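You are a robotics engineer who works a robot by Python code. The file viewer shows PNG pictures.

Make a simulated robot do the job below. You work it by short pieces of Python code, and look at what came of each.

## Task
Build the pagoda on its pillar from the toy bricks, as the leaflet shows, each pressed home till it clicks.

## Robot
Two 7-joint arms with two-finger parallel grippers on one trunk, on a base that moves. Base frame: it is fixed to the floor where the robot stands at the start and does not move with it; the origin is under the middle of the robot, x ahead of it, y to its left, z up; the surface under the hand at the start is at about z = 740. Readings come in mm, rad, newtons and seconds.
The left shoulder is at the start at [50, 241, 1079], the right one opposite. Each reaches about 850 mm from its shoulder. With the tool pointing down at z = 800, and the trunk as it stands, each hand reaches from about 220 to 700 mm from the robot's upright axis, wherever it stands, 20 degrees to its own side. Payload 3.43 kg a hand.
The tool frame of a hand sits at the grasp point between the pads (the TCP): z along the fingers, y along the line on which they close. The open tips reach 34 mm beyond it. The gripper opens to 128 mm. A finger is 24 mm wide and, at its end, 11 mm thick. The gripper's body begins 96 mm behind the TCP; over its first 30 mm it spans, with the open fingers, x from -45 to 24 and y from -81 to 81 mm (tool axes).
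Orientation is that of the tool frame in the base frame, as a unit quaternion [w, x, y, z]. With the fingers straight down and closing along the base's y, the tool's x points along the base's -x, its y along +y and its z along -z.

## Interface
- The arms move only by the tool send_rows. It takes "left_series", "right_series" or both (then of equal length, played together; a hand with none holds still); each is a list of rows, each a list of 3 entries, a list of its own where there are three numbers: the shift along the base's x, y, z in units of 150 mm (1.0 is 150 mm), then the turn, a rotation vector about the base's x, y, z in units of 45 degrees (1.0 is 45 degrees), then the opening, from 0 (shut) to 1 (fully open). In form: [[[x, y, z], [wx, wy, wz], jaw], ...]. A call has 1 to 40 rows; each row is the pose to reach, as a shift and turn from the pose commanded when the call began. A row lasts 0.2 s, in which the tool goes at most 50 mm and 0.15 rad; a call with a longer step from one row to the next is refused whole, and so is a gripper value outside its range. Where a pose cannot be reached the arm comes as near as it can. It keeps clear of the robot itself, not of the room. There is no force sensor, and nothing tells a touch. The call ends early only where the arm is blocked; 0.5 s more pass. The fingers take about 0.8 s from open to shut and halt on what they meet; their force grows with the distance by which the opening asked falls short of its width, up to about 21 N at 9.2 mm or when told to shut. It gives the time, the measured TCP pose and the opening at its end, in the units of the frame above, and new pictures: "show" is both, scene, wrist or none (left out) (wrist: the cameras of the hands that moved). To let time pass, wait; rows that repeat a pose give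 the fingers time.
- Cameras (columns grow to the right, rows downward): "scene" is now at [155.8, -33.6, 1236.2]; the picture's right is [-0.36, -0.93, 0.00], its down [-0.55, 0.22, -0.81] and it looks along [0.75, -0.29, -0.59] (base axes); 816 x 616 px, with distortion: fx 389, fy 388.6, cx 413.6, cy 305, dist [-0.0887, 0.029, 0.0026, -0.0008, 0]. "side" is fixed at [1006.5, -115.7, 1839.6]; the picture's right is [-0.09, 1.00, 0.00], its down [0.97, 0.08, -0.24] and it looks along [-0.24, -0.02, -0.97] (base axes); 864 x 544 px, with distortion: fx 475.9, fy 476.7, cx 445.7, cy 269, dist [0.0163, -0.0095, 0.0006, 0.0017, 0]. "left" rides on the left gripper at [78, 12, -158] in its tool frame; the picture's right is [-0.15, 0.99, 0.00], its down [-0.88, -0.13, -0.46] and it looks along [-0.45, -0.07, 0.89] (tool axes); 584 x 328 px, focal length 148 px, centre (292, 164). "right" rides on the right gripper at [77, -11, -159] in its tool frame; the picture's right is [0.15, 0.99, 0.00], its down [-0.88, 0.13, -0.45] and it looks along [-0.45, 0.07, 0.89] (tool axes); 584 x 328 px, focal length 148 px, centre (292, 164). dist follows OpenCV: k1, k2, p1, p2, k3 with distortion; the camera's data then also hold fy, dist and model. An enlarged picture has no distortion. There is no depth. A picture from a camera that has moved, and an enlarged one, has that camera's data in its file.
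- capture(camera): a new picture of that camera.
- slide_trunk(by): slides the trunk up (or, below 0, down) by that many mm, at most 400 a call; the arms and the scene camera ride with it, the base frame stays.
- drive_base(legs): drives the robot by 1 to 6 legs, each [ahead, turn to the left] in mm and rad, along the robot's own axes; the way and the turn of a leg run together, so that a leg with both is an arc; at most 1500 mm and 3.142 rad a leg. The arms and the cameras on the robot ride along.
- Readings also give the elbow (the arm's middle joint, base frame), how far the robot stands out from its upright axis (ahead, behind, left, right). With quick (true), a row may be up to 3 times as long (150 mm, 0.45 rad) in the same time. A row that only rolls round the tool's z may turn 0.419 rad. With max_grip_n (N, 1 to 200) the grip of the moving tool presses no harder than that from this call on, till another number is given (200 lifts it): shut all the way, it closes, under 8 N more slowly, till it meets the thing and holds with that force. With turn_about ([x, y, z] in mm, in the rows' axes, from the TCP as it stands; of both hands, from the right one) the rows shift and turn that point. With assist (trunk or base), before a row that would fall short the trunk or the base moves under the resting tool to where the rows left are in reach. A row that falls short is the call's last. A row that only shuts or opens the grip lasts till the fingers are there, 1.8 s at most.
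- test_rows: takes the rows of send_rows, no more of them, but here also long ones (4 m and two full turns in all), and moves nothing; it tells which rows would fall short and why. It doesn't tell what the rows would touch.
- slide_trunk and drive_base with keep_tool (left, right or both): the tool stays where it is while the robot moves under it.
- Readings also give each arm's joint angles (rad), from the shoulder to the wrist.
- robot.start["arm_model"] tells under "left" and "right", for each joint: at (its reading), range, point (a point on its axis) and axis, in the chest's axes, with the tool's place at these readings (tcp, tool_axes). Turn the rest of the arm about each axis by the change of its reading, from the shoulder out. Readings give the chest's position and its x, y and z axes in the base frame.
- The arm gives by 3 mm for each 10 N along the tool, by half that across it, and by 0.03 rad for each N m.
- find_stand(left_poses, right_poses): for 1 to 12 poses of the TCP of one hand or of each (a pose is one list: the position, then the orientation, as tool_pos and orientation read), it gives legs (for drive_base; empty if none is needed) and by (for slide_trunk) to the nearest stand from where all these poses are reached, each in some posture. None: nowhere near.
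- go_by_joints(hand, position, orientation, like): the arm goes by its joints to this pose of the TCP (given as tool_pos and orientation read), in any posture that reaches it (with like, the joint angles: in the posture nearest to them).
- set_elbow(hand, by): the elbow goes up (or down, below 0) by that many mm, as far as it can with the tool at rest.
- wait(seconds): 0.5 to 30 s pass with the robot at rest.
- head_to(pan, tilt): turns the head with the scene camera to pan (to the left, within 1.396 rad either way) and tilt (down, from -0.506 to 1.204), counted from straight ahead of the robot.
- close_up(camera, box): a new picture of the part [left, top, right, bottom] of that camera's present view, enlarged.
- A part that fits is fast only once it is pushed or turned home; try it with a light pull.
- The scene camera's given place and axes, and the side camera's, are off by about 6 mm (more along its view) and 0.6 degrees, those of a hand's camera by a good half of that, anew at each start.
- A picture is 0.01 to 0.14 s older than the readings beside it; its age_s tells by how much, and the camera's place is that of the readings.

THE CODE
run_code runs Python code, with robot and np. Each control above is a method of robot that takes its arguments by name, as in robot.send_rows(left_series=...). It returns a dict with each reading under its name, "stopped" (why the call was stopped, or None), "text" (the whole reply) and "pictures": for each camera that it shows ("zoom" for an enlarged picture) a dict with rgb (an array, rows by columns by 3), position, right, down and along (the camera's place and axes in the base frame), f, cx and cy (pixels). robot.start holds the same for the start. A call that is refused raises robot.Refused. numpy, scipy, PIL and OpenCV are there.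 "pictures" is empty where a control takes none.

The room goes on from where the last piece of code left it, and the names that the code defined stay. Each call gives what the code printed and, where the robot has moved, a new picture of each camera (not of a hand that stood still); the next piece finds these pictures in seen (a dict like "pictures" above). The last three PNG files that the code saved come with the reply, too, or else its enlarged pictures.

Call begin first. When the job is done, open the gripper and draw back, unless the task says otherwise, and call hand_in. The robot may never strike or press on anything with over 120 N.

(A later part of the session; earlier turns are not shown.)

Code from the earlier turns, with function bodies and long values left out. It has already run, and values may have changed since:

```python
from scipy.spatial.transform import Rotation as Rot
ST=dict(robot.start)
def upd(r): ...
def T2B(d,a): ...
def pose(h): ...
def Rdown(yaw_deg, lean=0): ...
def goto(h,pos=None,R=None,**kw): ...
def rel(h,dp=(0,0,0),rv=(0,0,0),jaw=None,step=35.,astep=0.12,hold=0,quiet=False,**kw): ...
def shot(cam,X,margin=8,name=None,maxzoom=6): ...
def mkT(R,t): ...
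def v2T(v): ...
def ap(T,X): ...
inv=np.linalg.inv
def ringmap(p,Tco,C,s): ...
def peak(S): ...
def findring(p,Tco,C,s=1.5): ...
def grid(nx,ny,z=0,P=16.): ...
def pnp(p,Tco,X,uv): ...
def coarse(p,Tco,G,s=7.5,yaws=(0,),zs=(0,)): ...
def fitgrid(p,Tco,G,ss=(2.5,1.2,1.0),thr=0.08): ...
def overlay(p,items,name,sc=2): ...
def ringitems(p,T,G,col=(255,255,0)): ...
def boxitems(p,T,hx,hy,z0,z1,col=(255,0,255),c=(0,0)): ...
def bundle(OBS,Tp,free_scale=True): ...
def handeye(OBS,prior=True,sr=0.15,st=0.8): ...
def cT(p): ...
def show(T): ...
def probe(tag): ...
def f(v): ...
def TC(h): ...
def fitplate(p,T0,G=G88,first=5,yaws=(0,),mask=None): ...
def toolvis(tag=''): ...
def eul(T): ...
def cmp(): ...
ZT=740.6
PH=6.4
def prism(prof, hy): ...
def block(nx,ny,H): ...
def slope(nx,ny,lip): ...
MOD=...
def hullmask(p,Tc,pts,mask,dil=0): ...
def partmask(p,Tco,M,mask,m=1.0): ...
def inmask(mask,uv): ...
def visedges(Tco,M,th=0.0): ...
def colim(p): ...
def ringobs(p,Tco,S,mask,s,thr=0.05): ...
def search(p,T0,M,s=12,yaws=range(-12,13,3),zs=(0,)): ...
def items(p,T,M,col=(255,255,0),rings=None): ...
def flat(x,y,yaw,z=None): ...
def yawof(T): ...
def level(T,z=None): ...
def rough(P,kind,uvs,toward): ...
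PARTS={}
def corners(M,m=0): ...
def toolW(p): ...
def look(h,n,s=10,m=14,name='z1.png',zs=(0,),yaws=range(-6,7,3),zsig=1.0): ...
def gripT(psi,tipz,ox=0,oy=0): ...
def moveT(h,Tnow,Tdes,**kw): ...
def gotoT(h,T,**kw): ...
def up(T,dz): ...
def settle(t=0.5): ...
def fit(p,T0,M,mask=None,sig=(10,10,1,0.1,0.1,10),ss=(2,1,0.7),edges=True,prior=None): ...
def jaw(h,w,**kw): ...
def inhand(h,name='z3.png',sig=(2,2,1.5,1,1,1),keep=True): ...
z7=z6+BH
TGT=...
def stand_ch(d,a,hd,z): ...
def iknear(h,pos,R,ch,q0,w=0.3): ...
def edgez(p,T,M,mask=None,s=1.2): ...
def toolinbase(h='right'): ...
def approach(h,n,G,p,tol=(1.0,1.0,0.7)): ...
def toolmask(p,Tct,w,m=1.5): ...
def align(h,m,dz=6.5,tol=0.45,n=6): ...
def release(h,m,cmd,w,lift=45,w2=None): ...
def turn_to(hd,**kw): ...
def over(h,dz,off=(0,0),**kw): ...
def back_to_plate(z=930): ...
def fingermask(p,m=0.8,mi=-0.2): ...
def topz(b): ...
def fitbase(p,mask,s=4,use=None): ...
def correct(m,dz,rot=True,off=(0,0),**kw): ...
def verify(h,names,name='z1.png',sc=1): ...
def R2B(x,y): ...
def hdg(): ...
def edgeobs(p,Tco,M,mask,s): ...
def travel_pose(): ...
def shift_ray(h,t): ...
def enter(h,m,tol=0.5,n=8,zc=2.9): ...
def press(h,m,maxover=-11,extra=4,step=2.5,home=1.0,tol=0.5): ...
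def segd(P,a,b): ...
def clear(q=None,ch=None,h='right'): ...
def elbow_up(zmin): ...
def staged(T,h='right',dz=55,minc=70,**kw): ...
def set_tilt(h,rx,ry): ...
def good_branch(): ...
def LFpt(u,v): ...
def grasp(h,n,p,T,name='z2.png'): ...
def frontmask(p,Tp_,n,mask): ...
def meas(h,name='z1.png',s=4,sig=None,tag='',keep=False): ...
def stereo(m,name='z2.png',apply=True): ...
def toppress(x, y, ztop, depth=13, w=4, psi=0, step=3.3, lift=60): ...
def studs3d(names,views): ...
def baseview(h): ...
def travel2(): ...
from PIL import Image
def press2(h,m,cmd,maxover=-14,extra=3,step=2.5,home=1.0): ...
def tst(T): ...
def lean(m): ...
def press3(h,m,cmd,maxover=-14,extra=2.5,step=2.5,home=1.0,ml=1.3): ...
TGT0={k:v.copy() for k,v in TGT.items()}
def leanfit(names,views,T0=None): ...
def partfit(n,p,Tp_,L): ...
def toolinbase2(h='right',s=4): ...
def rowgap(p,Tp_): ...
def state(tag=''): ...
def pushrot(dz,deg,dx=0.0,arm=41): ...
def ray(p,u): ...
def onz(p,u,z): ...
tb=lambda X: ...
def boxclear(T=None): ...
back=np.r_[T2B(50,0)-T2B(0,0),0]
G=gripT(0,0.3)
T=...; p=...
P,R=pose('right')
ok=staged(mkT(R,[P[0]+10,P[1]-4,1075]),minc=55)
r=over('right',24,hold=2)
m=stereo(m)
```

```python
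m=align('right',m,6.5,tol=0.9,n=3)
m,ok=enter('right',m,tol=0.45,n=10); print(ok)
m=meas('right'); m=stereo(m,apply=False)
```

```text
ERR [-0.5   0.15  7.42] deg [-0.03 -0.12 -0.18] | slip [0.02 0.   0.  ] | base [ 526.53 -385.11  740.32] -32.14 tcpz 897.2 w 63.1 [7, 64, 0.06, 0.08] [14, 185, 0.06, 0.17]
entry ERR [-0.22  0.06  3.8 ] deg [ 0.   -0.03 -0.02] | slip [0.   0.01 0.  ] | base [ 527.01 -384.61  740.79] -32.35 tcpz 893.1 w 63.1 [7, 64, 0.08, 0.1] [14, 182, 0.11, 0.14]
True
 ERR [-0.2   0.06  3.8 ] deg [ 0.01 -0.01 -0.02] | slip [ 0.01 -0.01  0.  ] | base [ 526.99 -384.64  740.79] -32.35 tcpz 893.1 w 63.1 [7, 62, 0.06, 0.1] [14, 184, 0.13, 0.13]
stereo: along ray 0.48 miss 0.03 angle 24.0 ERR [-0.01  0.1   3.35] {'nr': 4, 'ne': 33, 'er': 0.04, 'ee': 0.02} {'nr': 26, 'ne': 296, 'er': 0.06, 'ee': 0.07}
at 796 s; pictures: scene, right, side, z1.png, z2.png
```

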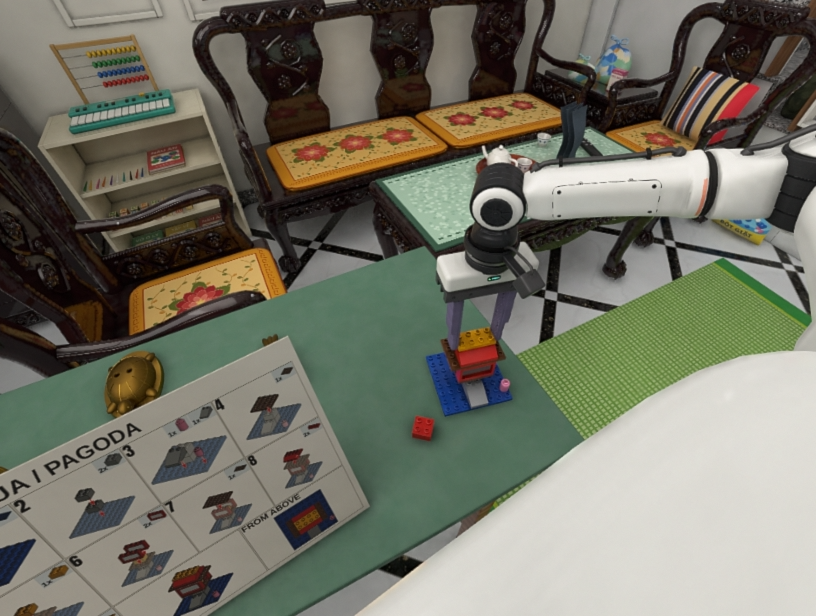

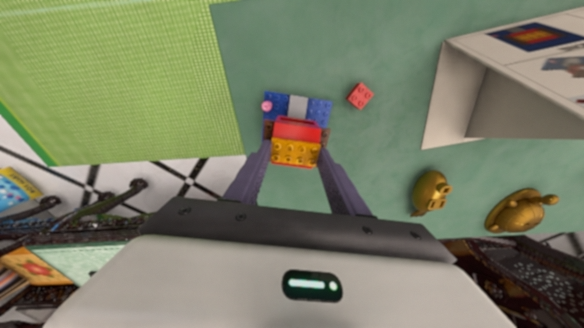

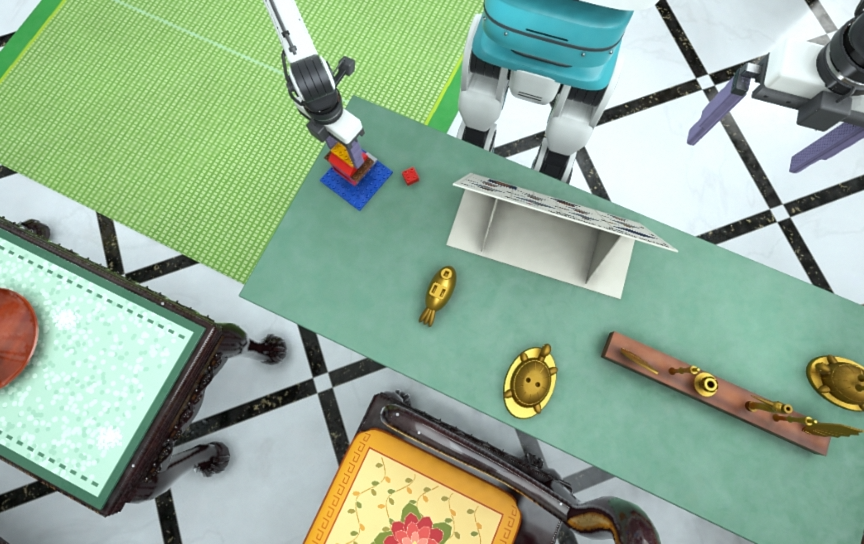

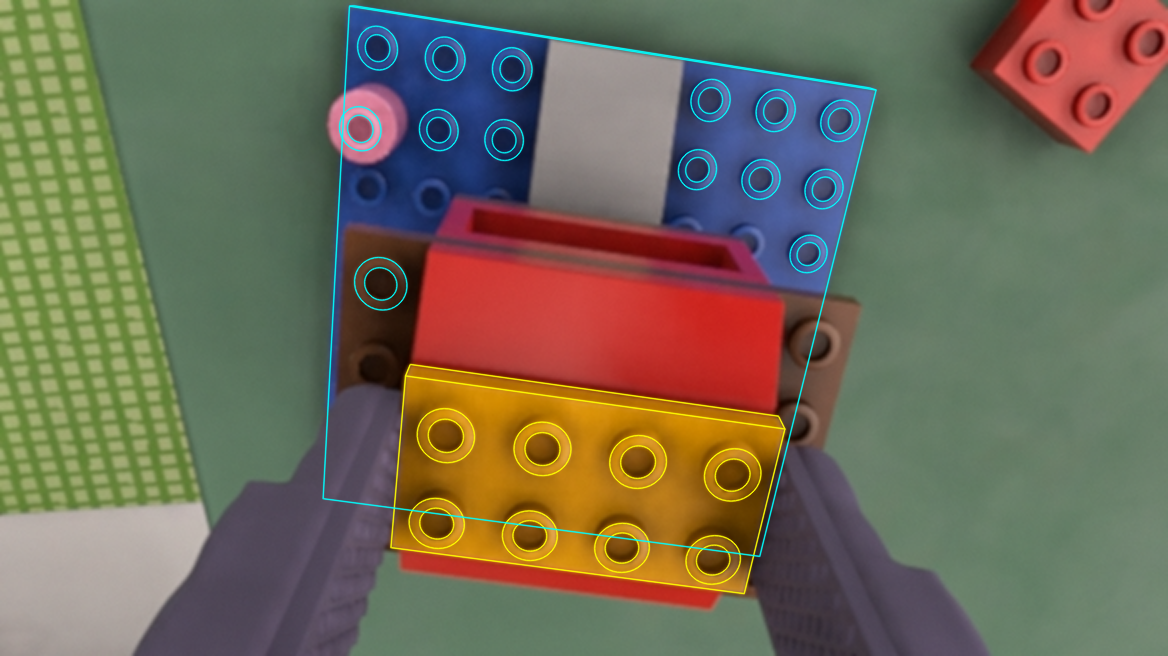

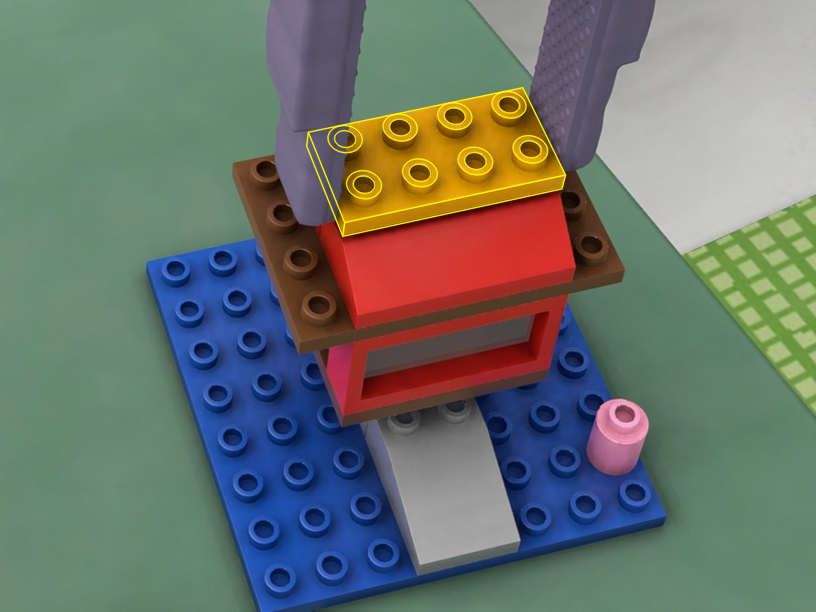

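```python
cmd=2.9
while cmd-2.5>=-13 and m['E'][2,3]>1.0:
    r=pushrot(-2.5,0,dx=-0.15); cmd-=2.5; m=meas('right',name=None,tag=f'cmd {cmd:.1f}')
    if r['stopped'] or np.linalg.norm(m['E'][:2,3])>1.7 or np.abs(eul(m['E'])).max()>1.6: print('drift'); break
m=meas('right'); m=stereo(m,apply=False)
```

```text
cmd 0.4 ERR [-0.22  0.09  3.62] deg [-0.02 -0.15 -0.  ] | slip [ 0.   -0.01  0.  ] | base [ 526.98 -384.62  740.82] -32.37 tcpz 892.9 w 63.1 [7, 62, 0.07, 0.09] [14, 188, 0.11, 0.15]
cmd -2.1 ERR [-0.19  0.07  3.46] deg [-0.02 -0.19 -0.04] | slip [-0.01 -0.    0.  ] | base [ 526.84 -383.19  740.94] -32.23 tcpz 892.8 w 63.1 [7, 64, 0.09, 0.09] [14, 179, 0.12, 0.14]
cmd -4.6 ERR [-0.16  0.09  3.22] deg [-0.04 -0.24 -0.  ] | slip [ 0.01 -0.02  0.  ] | base [ 526.81 -383.14  740.92] -32.25 tcpz 892.6 w 63.1 [7, 62, 0.08, 0.1] [14, 188, 0.1, 0.15]
cmd -7.1 ERR [-0.17  0.12  0.55] deg [-0.08 -0.28 -0.03] | slip [-0.05 -0.01  0.  ] | base [ 527.3  -385.63  741.22] -32.27 tcpz 889.7 w 63.1 [7, 64, 0.09, 0.1] [14, 182, 0.1, 0.13]
 ERR [-0.18  0.15  0.53] deg [-0.07 -0.29 -0.03] | slip [-0.05 -0.03  0.  ] | base [ 527.26 -385.67  741.24] -32.29 tcpz 889.7 w 63.1 [7, 63, 0.09, 0.1] [14, 190, 0.11, 0.13]
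stereo: along ray 0.43 miss 0.02 angle 24.0 ERR [-0.01  0.18  0.14] {'nr': 4, 'ne': 33, 'er': 0.03, 'ee': 0.02} {'nr': 26, 'ne': 298, 'er': 0.06, 'ee': 0.09}
at 801 s; pictures: scene, right, side, z1.png, z2.png
```

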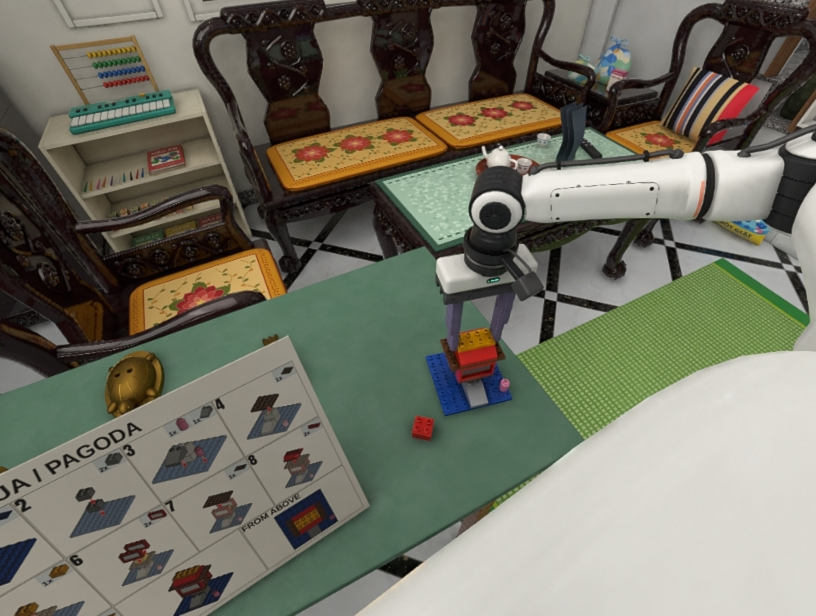

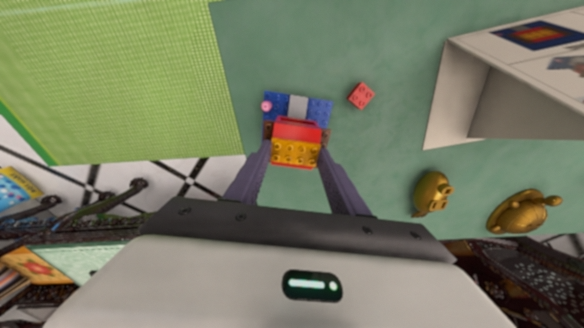

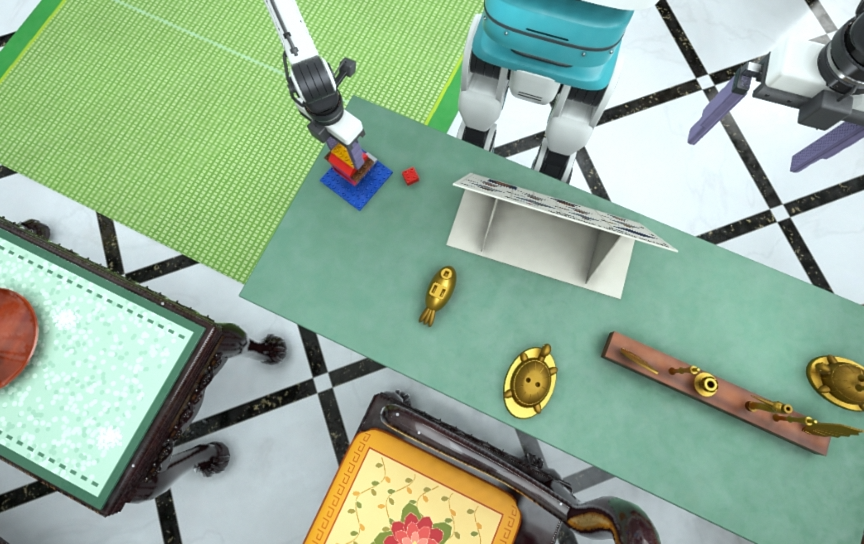

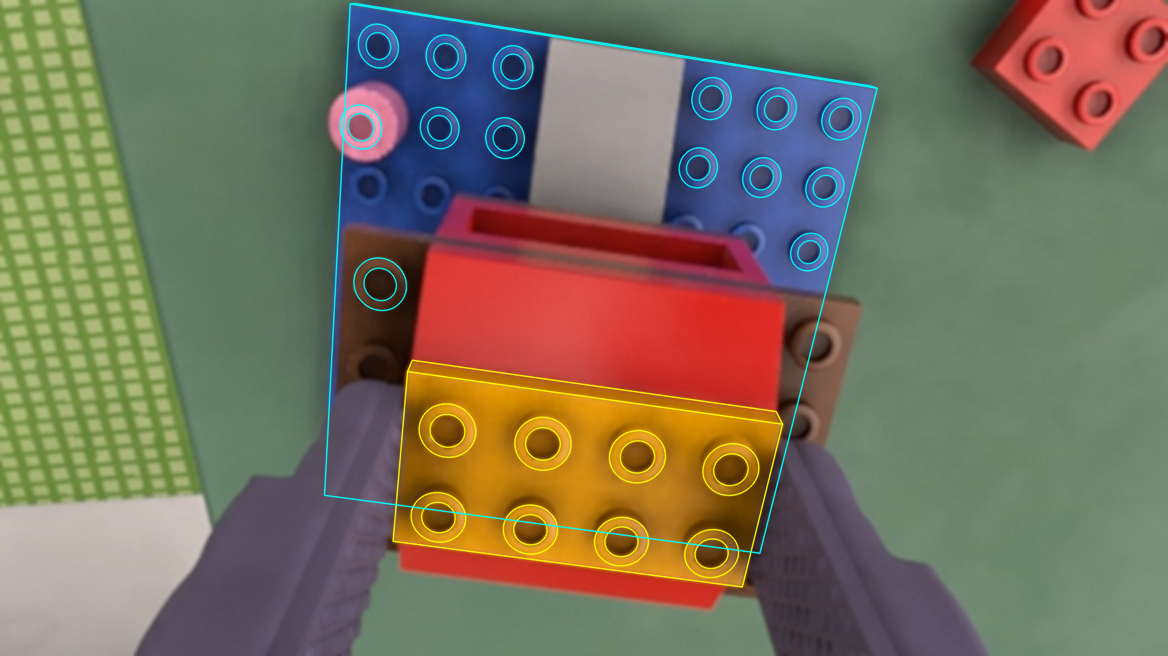

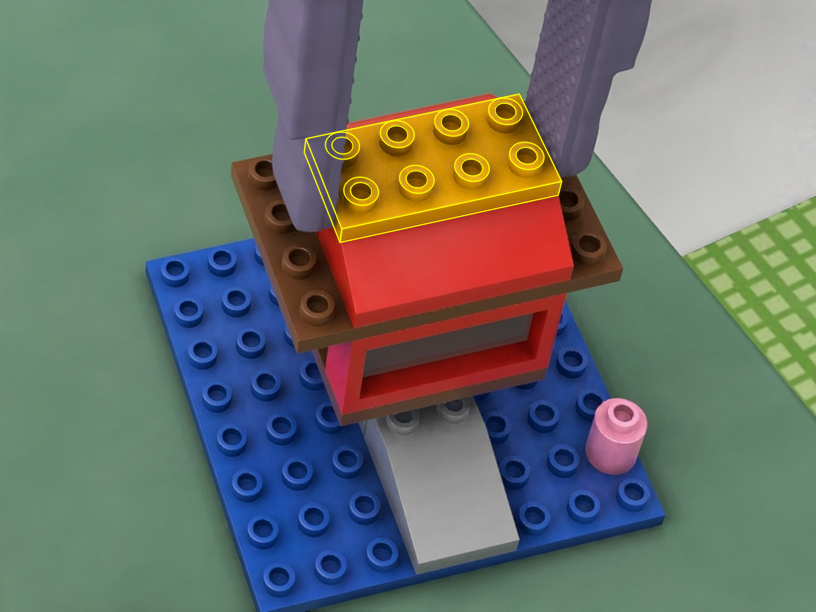

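```python
for i in range(2):
    r=pushrot(-2.7,0,dx=-0.25); cmd-=2.7; m=meas('right',name=None,tag=f'cmd {cmd:.1f}')
release('right',m,cmd,80,lift=60)
goto('right',np.r_[T2B(305,125),1010],Rdown(-32.3),quiet=True); settle()
v=[baseview('scene'),baseview('right')]
for nn in (['y24'],['br46','y24']): L=leanfit(nn,v)
sv=dict(TGT); TGT.update(TGT0); o=studs3d(['br46','y24','pink'],v); TGT.update(sv)
```

```text
cmd -9.8 ERR [-0.14  0.09  0.5 ] deg [-0.05 -0.33 -0.01] | slip [-0.06 -0.04  0.  ] | base [ 526.38 -383.33  740.25] -32.22 tcpz 889.6 w 63.1 [7, 62, 0.1, 0.1] [14, 185, 0.11, 0.16]
cmd -12.5 ERR [0.01 0.18 0.12] deg [-0.08 -0.55  0.01] | slip [-0.19  0.02  0.  ] | base [ 526.22 -384.12  741.45] -32.3 tcpz 889.2 w 63.3 [7, 64, 0.03, 0.06] [14, 188, 0.12, 0.14]
width 79.9 None
scene {'nr': 24, 'ne': 100, 'er': 0.03, 'ee': 0.06}
right {'nr': 13, 'ne': 145, 'er': 0.05, 'ee': 0.03}
['y24'] at z=100: [ 0.56 -0.42  0.18] deg [0.38 0.43 0.06] n 16 res 0.028
['br46', 'y24'] at z=100: [ 0.5  -0.45  0.17] deg [0.35 0.56 0.06] n 24 res 0.039
br46 mean [ 0.42 -0.58  0.23] z each [ 0.11  0.66  0.19  0.49 -0.07  0.58  0.34 -0.3   0.07]
y24 mean [ 0.81 -0.7   0.07] z each [-0.02  0.09  0.22  0.25 -0.14 -0.03  0.05  0.11]
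pink mean [0.1  0.06 0.13] z each [0.13]
at 808 s; pictures: scene, right, side, 1729_zoom.png, 1737_zoom.png, 1739_zoom.png
```

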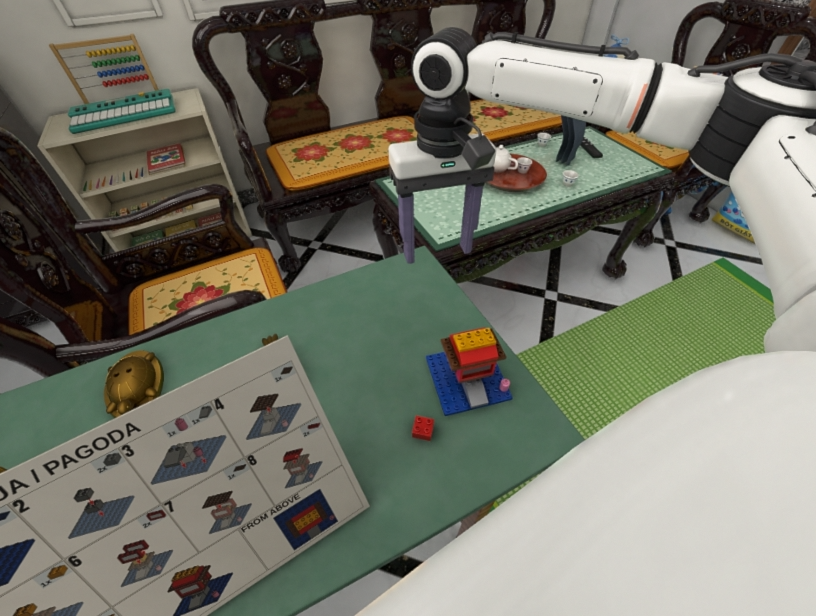

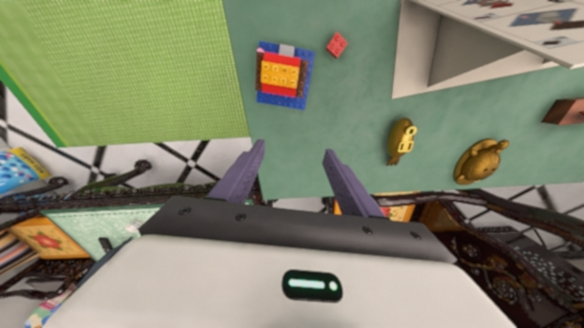

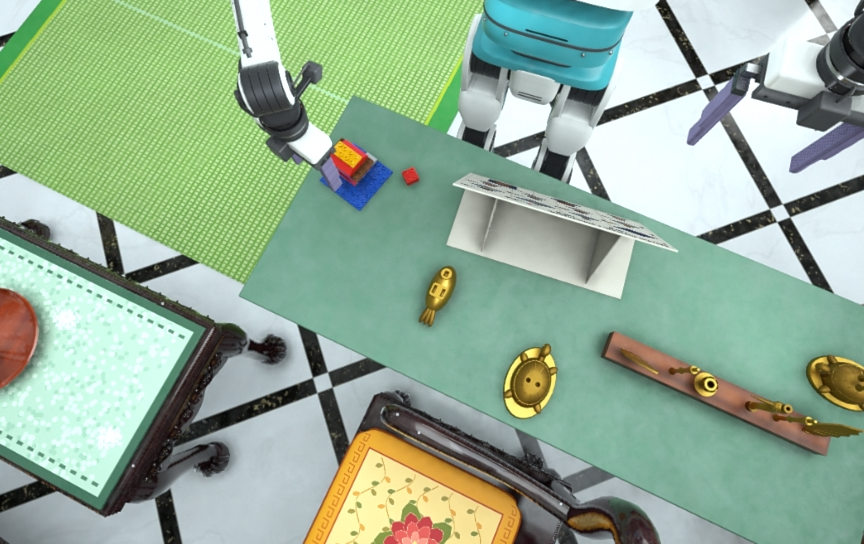

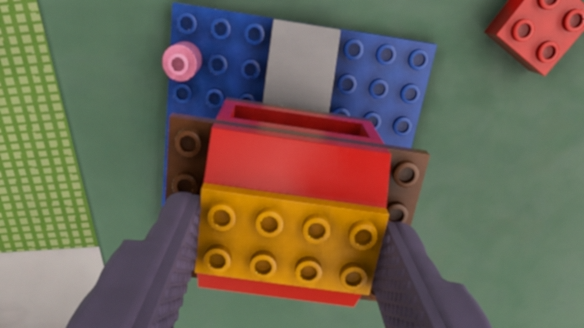

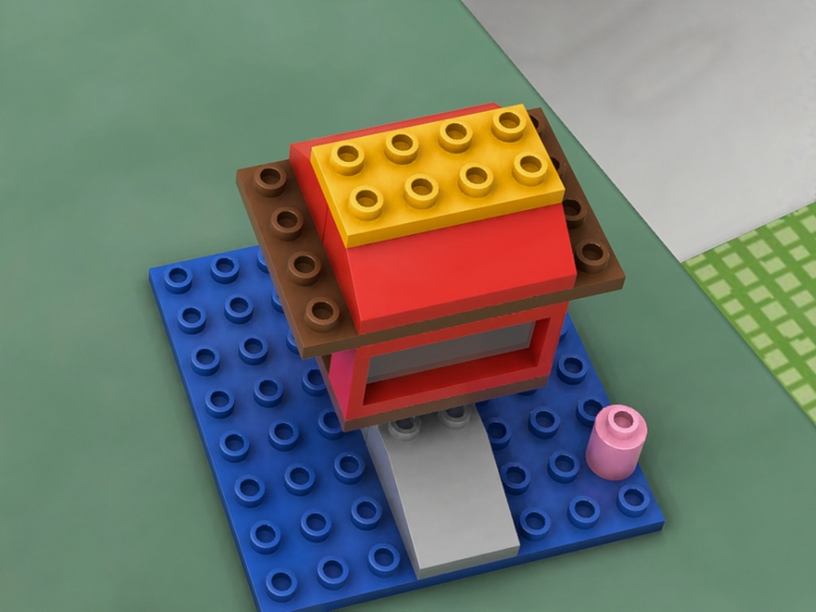

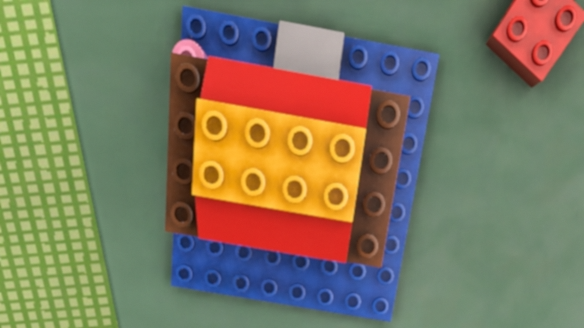

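```python
for n in ['br46','sl2','sl1','y24']: TGT[n]=L@TGT0[n]
def toplean(tag=''):
    h='right'; p=shot(h,np.vstack([ap(PARTS['base'],corners(MOD['base'])),ap(PARTS['base']@TGT['br46'],corners(MOD['p46'],6))]),margin=1)
    fm=fingermask(p,mi=1.2)
    Tp_,ip,RX=fitbase(p,fm,5,use=['base','pink']); PARTS['base']=cT(p)@Tp_; t=inv(Tp_)@inv(TC(h)); d=[]
    for C,u in ringobs(p,Tp_@TGT['y24'],MOD['p24']['S'],fm,1.6):
        Tc=inv(Tp_); ray_=Tc[:3,:3]@np.array([(u[0]-p['cx'])/p['f'],(u[1]-p['cy'])/p['f'],1]); X=ap(TGT0['y24'],C)
        d.append((Tc[:3,3]+ray_*(X[2]-Tc[2,3])/ray_[2]-X)[:2])
    l=np.median(d,0).round(2) if d else None
    e=t[:3,3]-GP[:3,3]; print(tag,'tool',e,'lean',l,len(d),ip); return p,e,l
ztop=z7+PH+4.25; GP=flat(0,0,0,ztop-0.7)@gripT(0,0)
jaw('right',4)
gotoT('right',up(level(PARTS['base'],ZT)@GP,70),quiet=True)
gotoT('right',up(level(PARTS['base'],ZT)@GP,25),hold=2,quiet=True); settle(); p,e,l=toplean('above')
for it in range(3):
    moveT('right',toolW(p),up(PARTS['base']@GP,4),hold=2,step=10,quiet=True); settle(); p,e,l=toplean('start')
    if np.abs(e[:2]).max()<1.0: break
Image.fromarray(p['rgb']).resize((1168,656),Image.BICUBIC).save('z1.png')
```

```text
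width 4.0 None
above tool [-1.72 -0.91 23.19] lean [ 0.7  -0.83] 2 {'nr': 13, 'ne': 82, 'er': 0.04, 'ee': 0.14}
start tool [-0.31  0.95  4.32] lean [ 0.63 -0.75] 3 {'nr': 13, 'ne': 53, 'er': 0.05, 'ee': 0.16}
at 815 s; pictures: scene, right, side, z1.png
```

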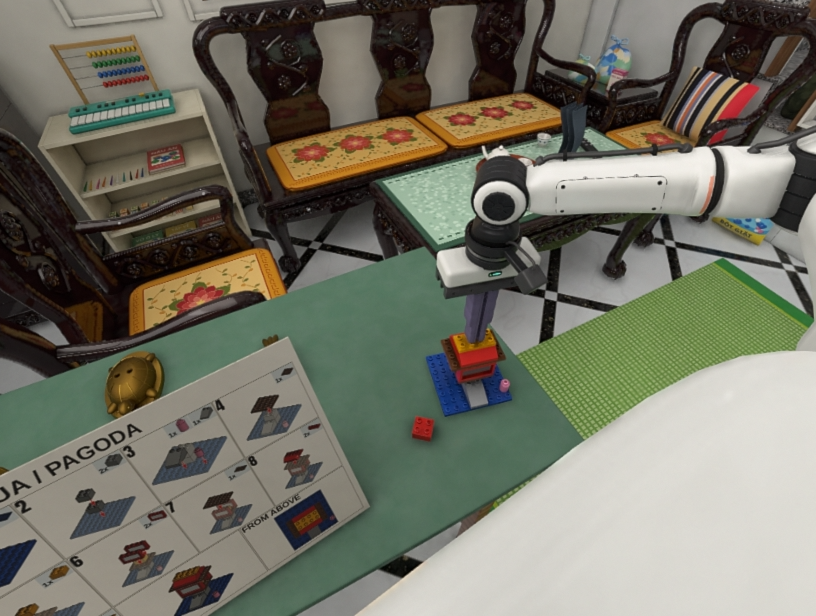

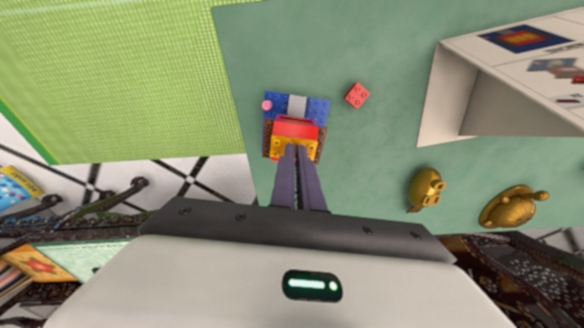

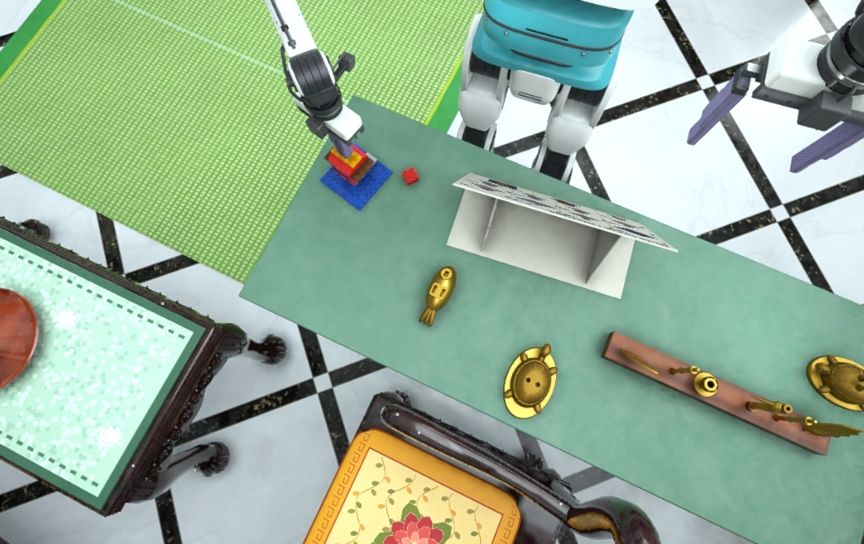

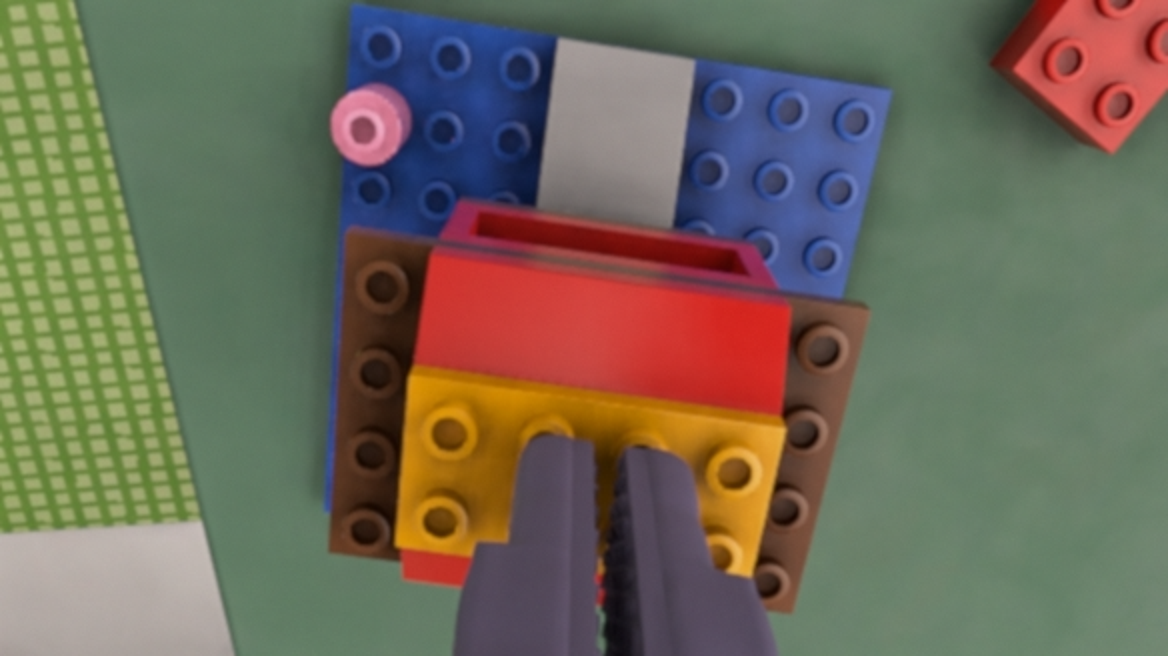

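```python
cmd=e[2]; B=level(PARTS['base'])[:3,:3]; lat=np.zeros(2)
for dz in (-7,-4,-3,-3,-2.3):
    d=np.zeros(2) if cmd>0 else np.clip(-0.6*l,-0.5,0.5)
    lat+=d; r=rel('right',B@np.r_[d,dz],hold=2,step=4,quiet=True); cmd+=dz; settle(); p,e,l=toplean(f'cmd {cmd:.1f} lat {lat.round(2)}')
    if r['stopped'] or l is None or np.abs(l).max()>1.6: break
Image.fromarray(p['rgb']).resize((1168,656),Image.BICUBIC).save('z1.png')
```

```text
cmd -2.7 lat [0. 0.] tool [-0.19  1.72 -0.01] lean [ 0.53 -0.12] 3 {'nr': 13, 'ne': 52, 'er': 0.04, 'ee': 0.13}
cmd -6.7 lat [-0.32  0.07] tool [-0.19  1.69 -0.06] lean [ 0.54 -0.12] 3 {'nr': 13, 'ne': 52, 'er': 0.04, 'ee': 0.17}
cmd -9.7 lat [-0.64  0.14] tool [-0.09  1.81 -0.16] lean [ 0.6  -0.02] 2 {'nr': 13, 'ne': 52, 'er': 0.04, 'ee': 0.19}
cmd -12.7 lat [-1.    0.16] tool [-0.28  2.09 -0.12] lean [0.56 0.19] 2 {'nr': 13, 'ne': 51, 'er': 0.04, 'ee': 0.17}
cmd -15.0 lat [-1.34  0.04] tool [-0.31  2.03 -0.2 ] lean [0.53 0.17] 2 {'nr': 13, 'ne': 52, 'er': 0.04, 'ee': 0.18}
at 822 s; pictures: scene, right, side, z1.png
```

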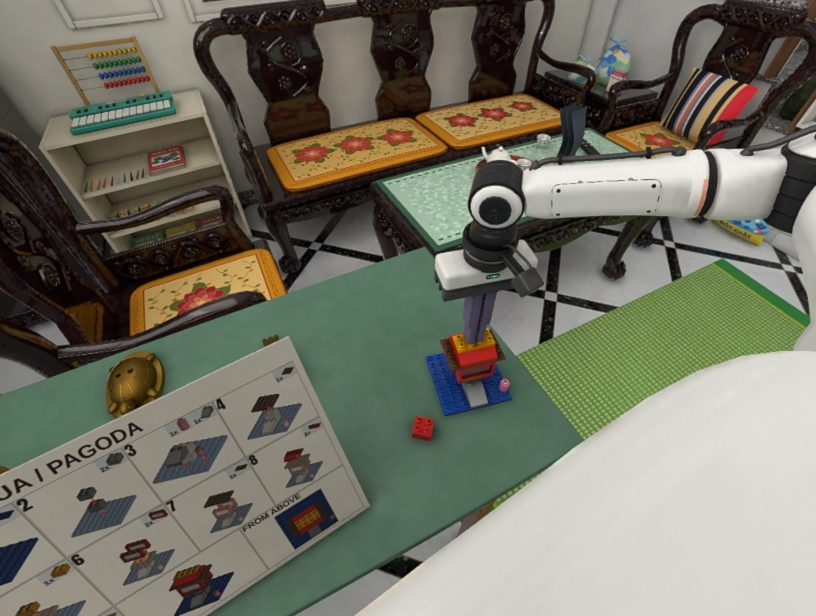

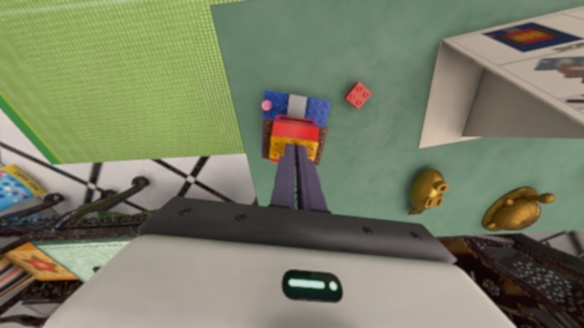

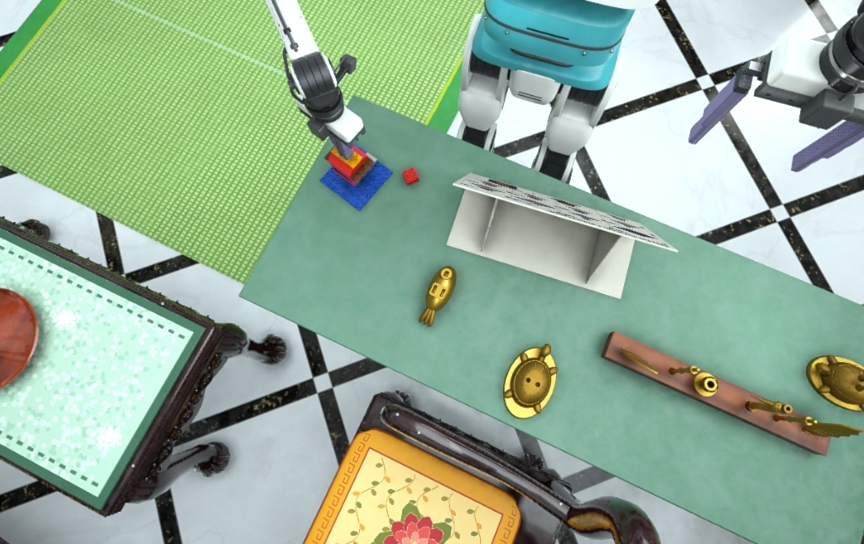

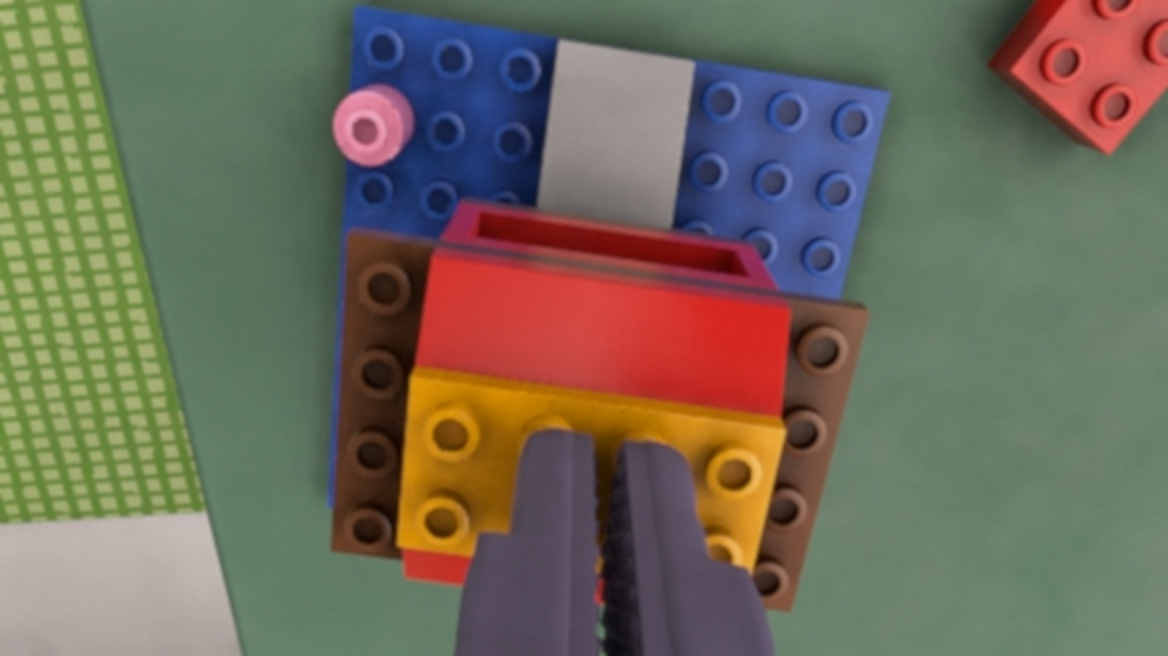

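```python
rel('right',B@np.r_[-0.7*lat,-cmd+3],step=9,quiet=True); rel('right',[0,0,70],step=25,quiet=True)
goto('right',np.r_[T2B(305,125),1010],Rdown(-32.3),quiet=True,jaw=1.0); settle()
v=[baseview('scene'),baseview('right')]
for nn in (['y24'],['br46','y24']): L=leanfit(nn,v)
sv=dict(TGT); TGT.update(TGT0); o=studs3d(['br46','y24','pink'],v); TGT.update(sv)
```

```text
scene {'nr': 24, 'ne': 98, 'er': 0.03, 'ee': 0.06}
right {'nr': 13, 'ne': 144, 'er': 0.05, 'ee': 0.04}
['y24'] at z=100: [0.5  0.15 0.38] deg [0.07 0.29 0.09] n 16 res 0.016
['br46', 'y24'] at z=100: [0.39 0.14 0.38] deg [0.05 0.54 0.09] n 24 res 0.024
br46 mean [0.27 0.03 0.39] z each [0.51 0.63 0.65 0.54 0.56 0.06 0.37 0.05 0.14]
y24 mean [0.63 0.12 0.38] z each [0.4  0.42 0.41 0.42 0.34 0.36 0.35 0.37]
pink mean [0.08 0.05 0.22] z each [0.22]
at 826 s; pictures: scene, right, side, 1778_zoom.png, 1780_zoom.png
```

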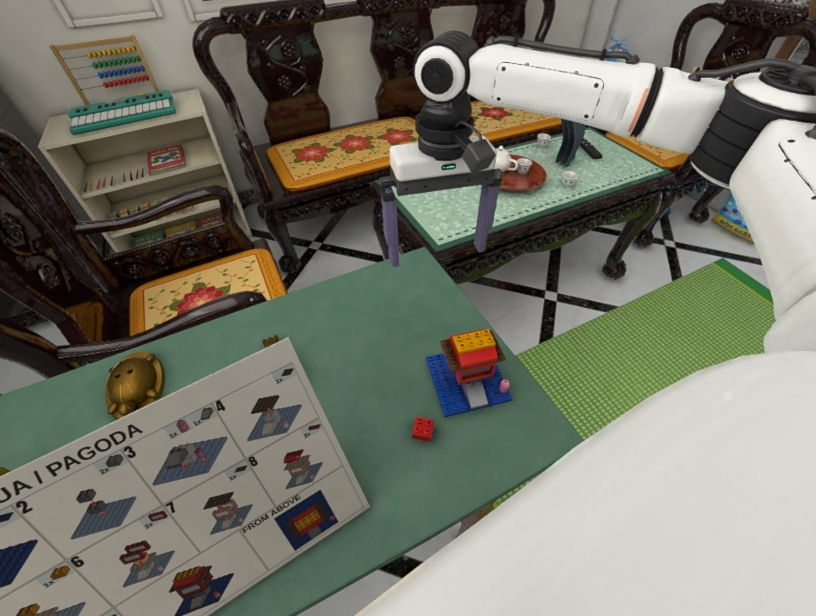

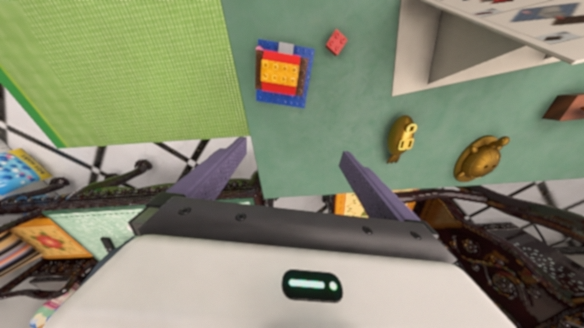

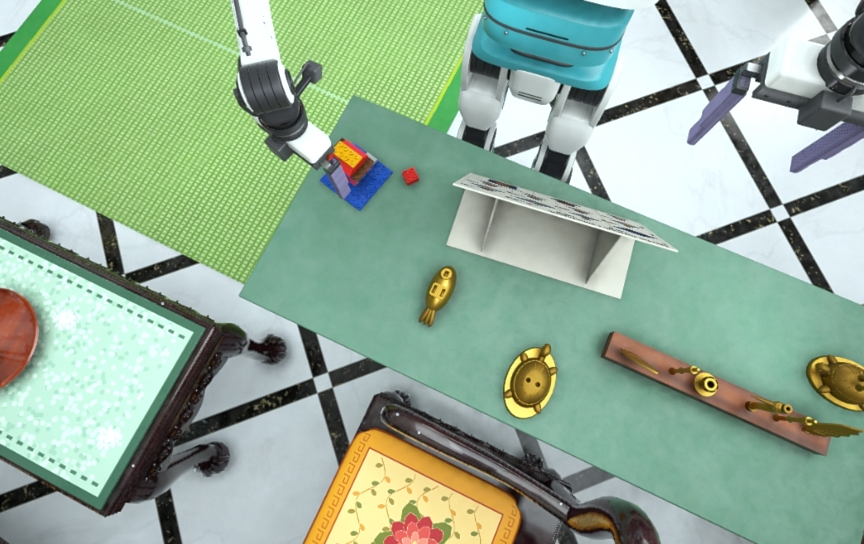

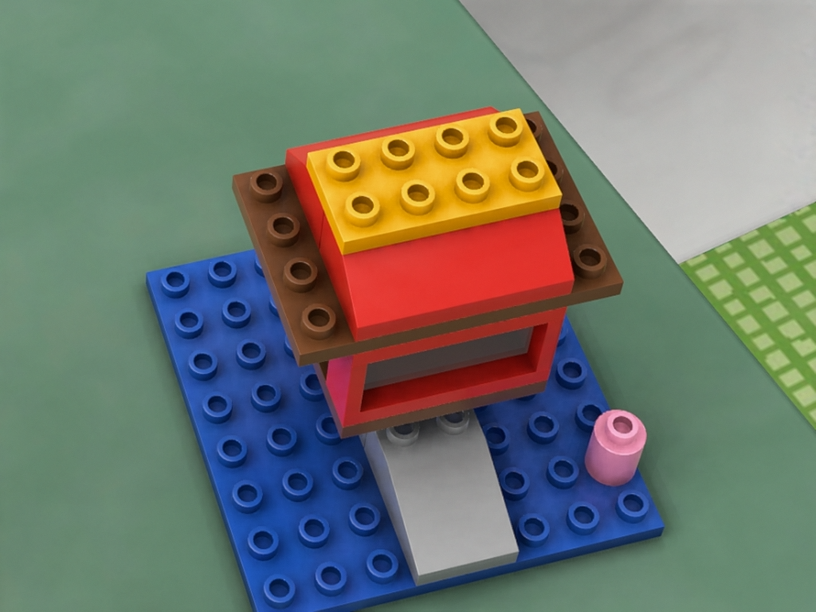

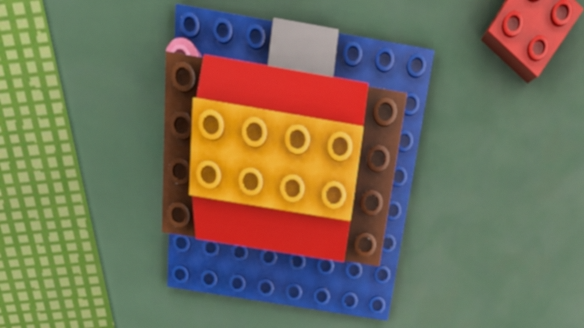

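```python
Bw=level(PARTS['base'],ZT)
def campose(c,roll):
    R=Rot.from_euler('x',roll,degrees=True)*Rdown(0); return Bw@mkT(R,np.array(c,float)-R.apply([77,-11,-159]))
Tv=campose([-10,-285,165],35)
tip=ap(Tv,[0,0,34]); print(tb(tip),tb(Tv[:3,3]),tb(ap(Tv,[0,86,-96])),tb(ap(Tv,[0,-86,-96])))
jaw('right',10)
r=goto('right',[Tv[0,3],Tv[1,3],1000]); assert not r['short']
tst(Tv)
```

```text
[231.2 -68.  753.8] [226.8 -87.1 781.7] [230.3 -72.1 909.6] [ 199.  -209.4  811. ]
width 10.3 None
right p=[ 485.7 -578.5 1000.7] yaw=-32.05 zaxis=[0.39 0.13] w=10.3 elbow=[191.4, -515.5, 1231.3] chestz=1232.4 stop=None
every row is in reach
at 829 s; pictures: scene, right, side
```

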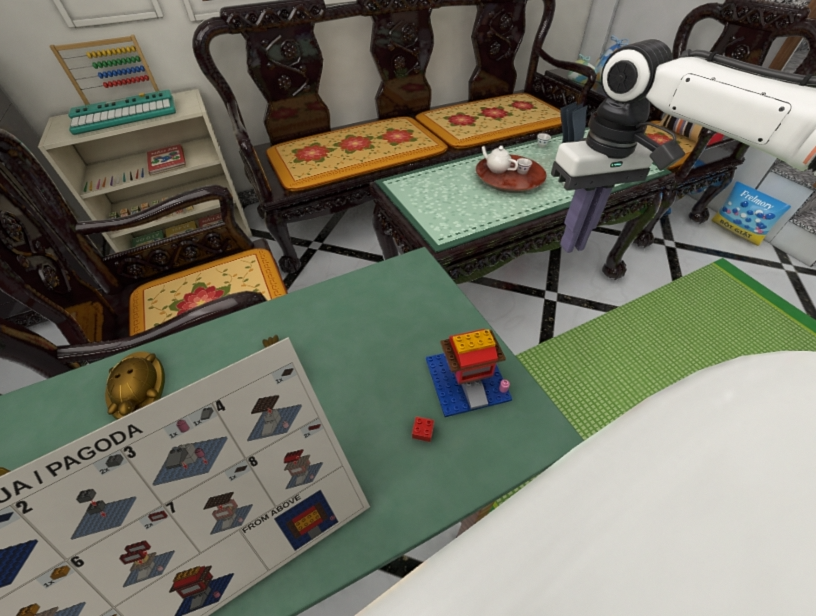

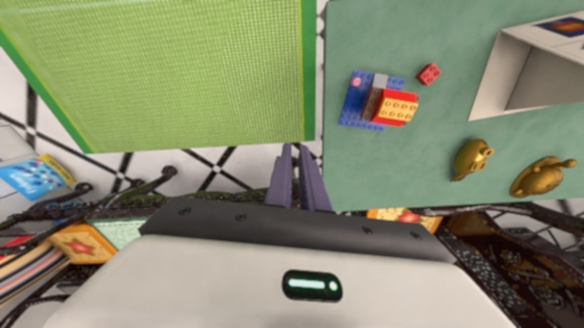

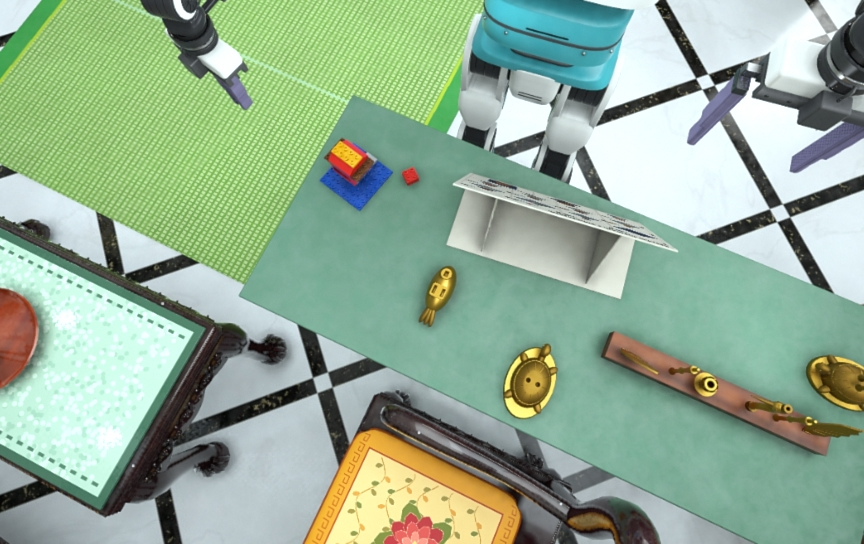

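```python
r=gotoT('right',up(Tv,110)); assert not r['short']
r=gotoT('right',Tv,hold=2); settle(); print(ST['right_joint angles'])
pa=shot('right',ap(Bw,np.array([[x,y,z] for x in(-64,64) for y in(-50,0) for z in (0,128)])),margin=1); Image.fromarray(pa['rgb']).resize((1168,656),Image.BICUBIC).save('z1.png')
pb=shot('right',ap(Bw,np.array([[x,y,z] for x in(-34,34) for y in(-32,-16) for z in (5,60)])),margin=1); Image.fromarray(pb['rgb']).resize((1460,820),Image.BICUBIC).save('z2.png')
pc=shot('right',ap(Bw,np.array([[x,y,z] for x in(-34,34) for y in(-32,) for z in (48,122)])),margin=1); Image.fromarray(pc['rgb']).resize((1460,820),Image.BICUBIC).save('z3.png')
```

```text
right p=[ 484.1 -574.2  889.8] yaw=-32.12 zaxis=[17.43 27.74] w=10.3 elbow=[199.4, -513.7, 1204.7] chestz=1232.4 stop=None
right p=[ 486.7 -577.1  785.9] yaw=-32.43 zaxis=[17.44 27.81] w=10.3 elbow=[253.2, -501.1, 1145.5] chestz=1232.4 stop=None
[0.904, 1.173, -1.613, 0.714, 2.585, -1.199, -0.541]
at 834 s; pictures: scene, right, side, z1.png, z2.png, z3.png
```

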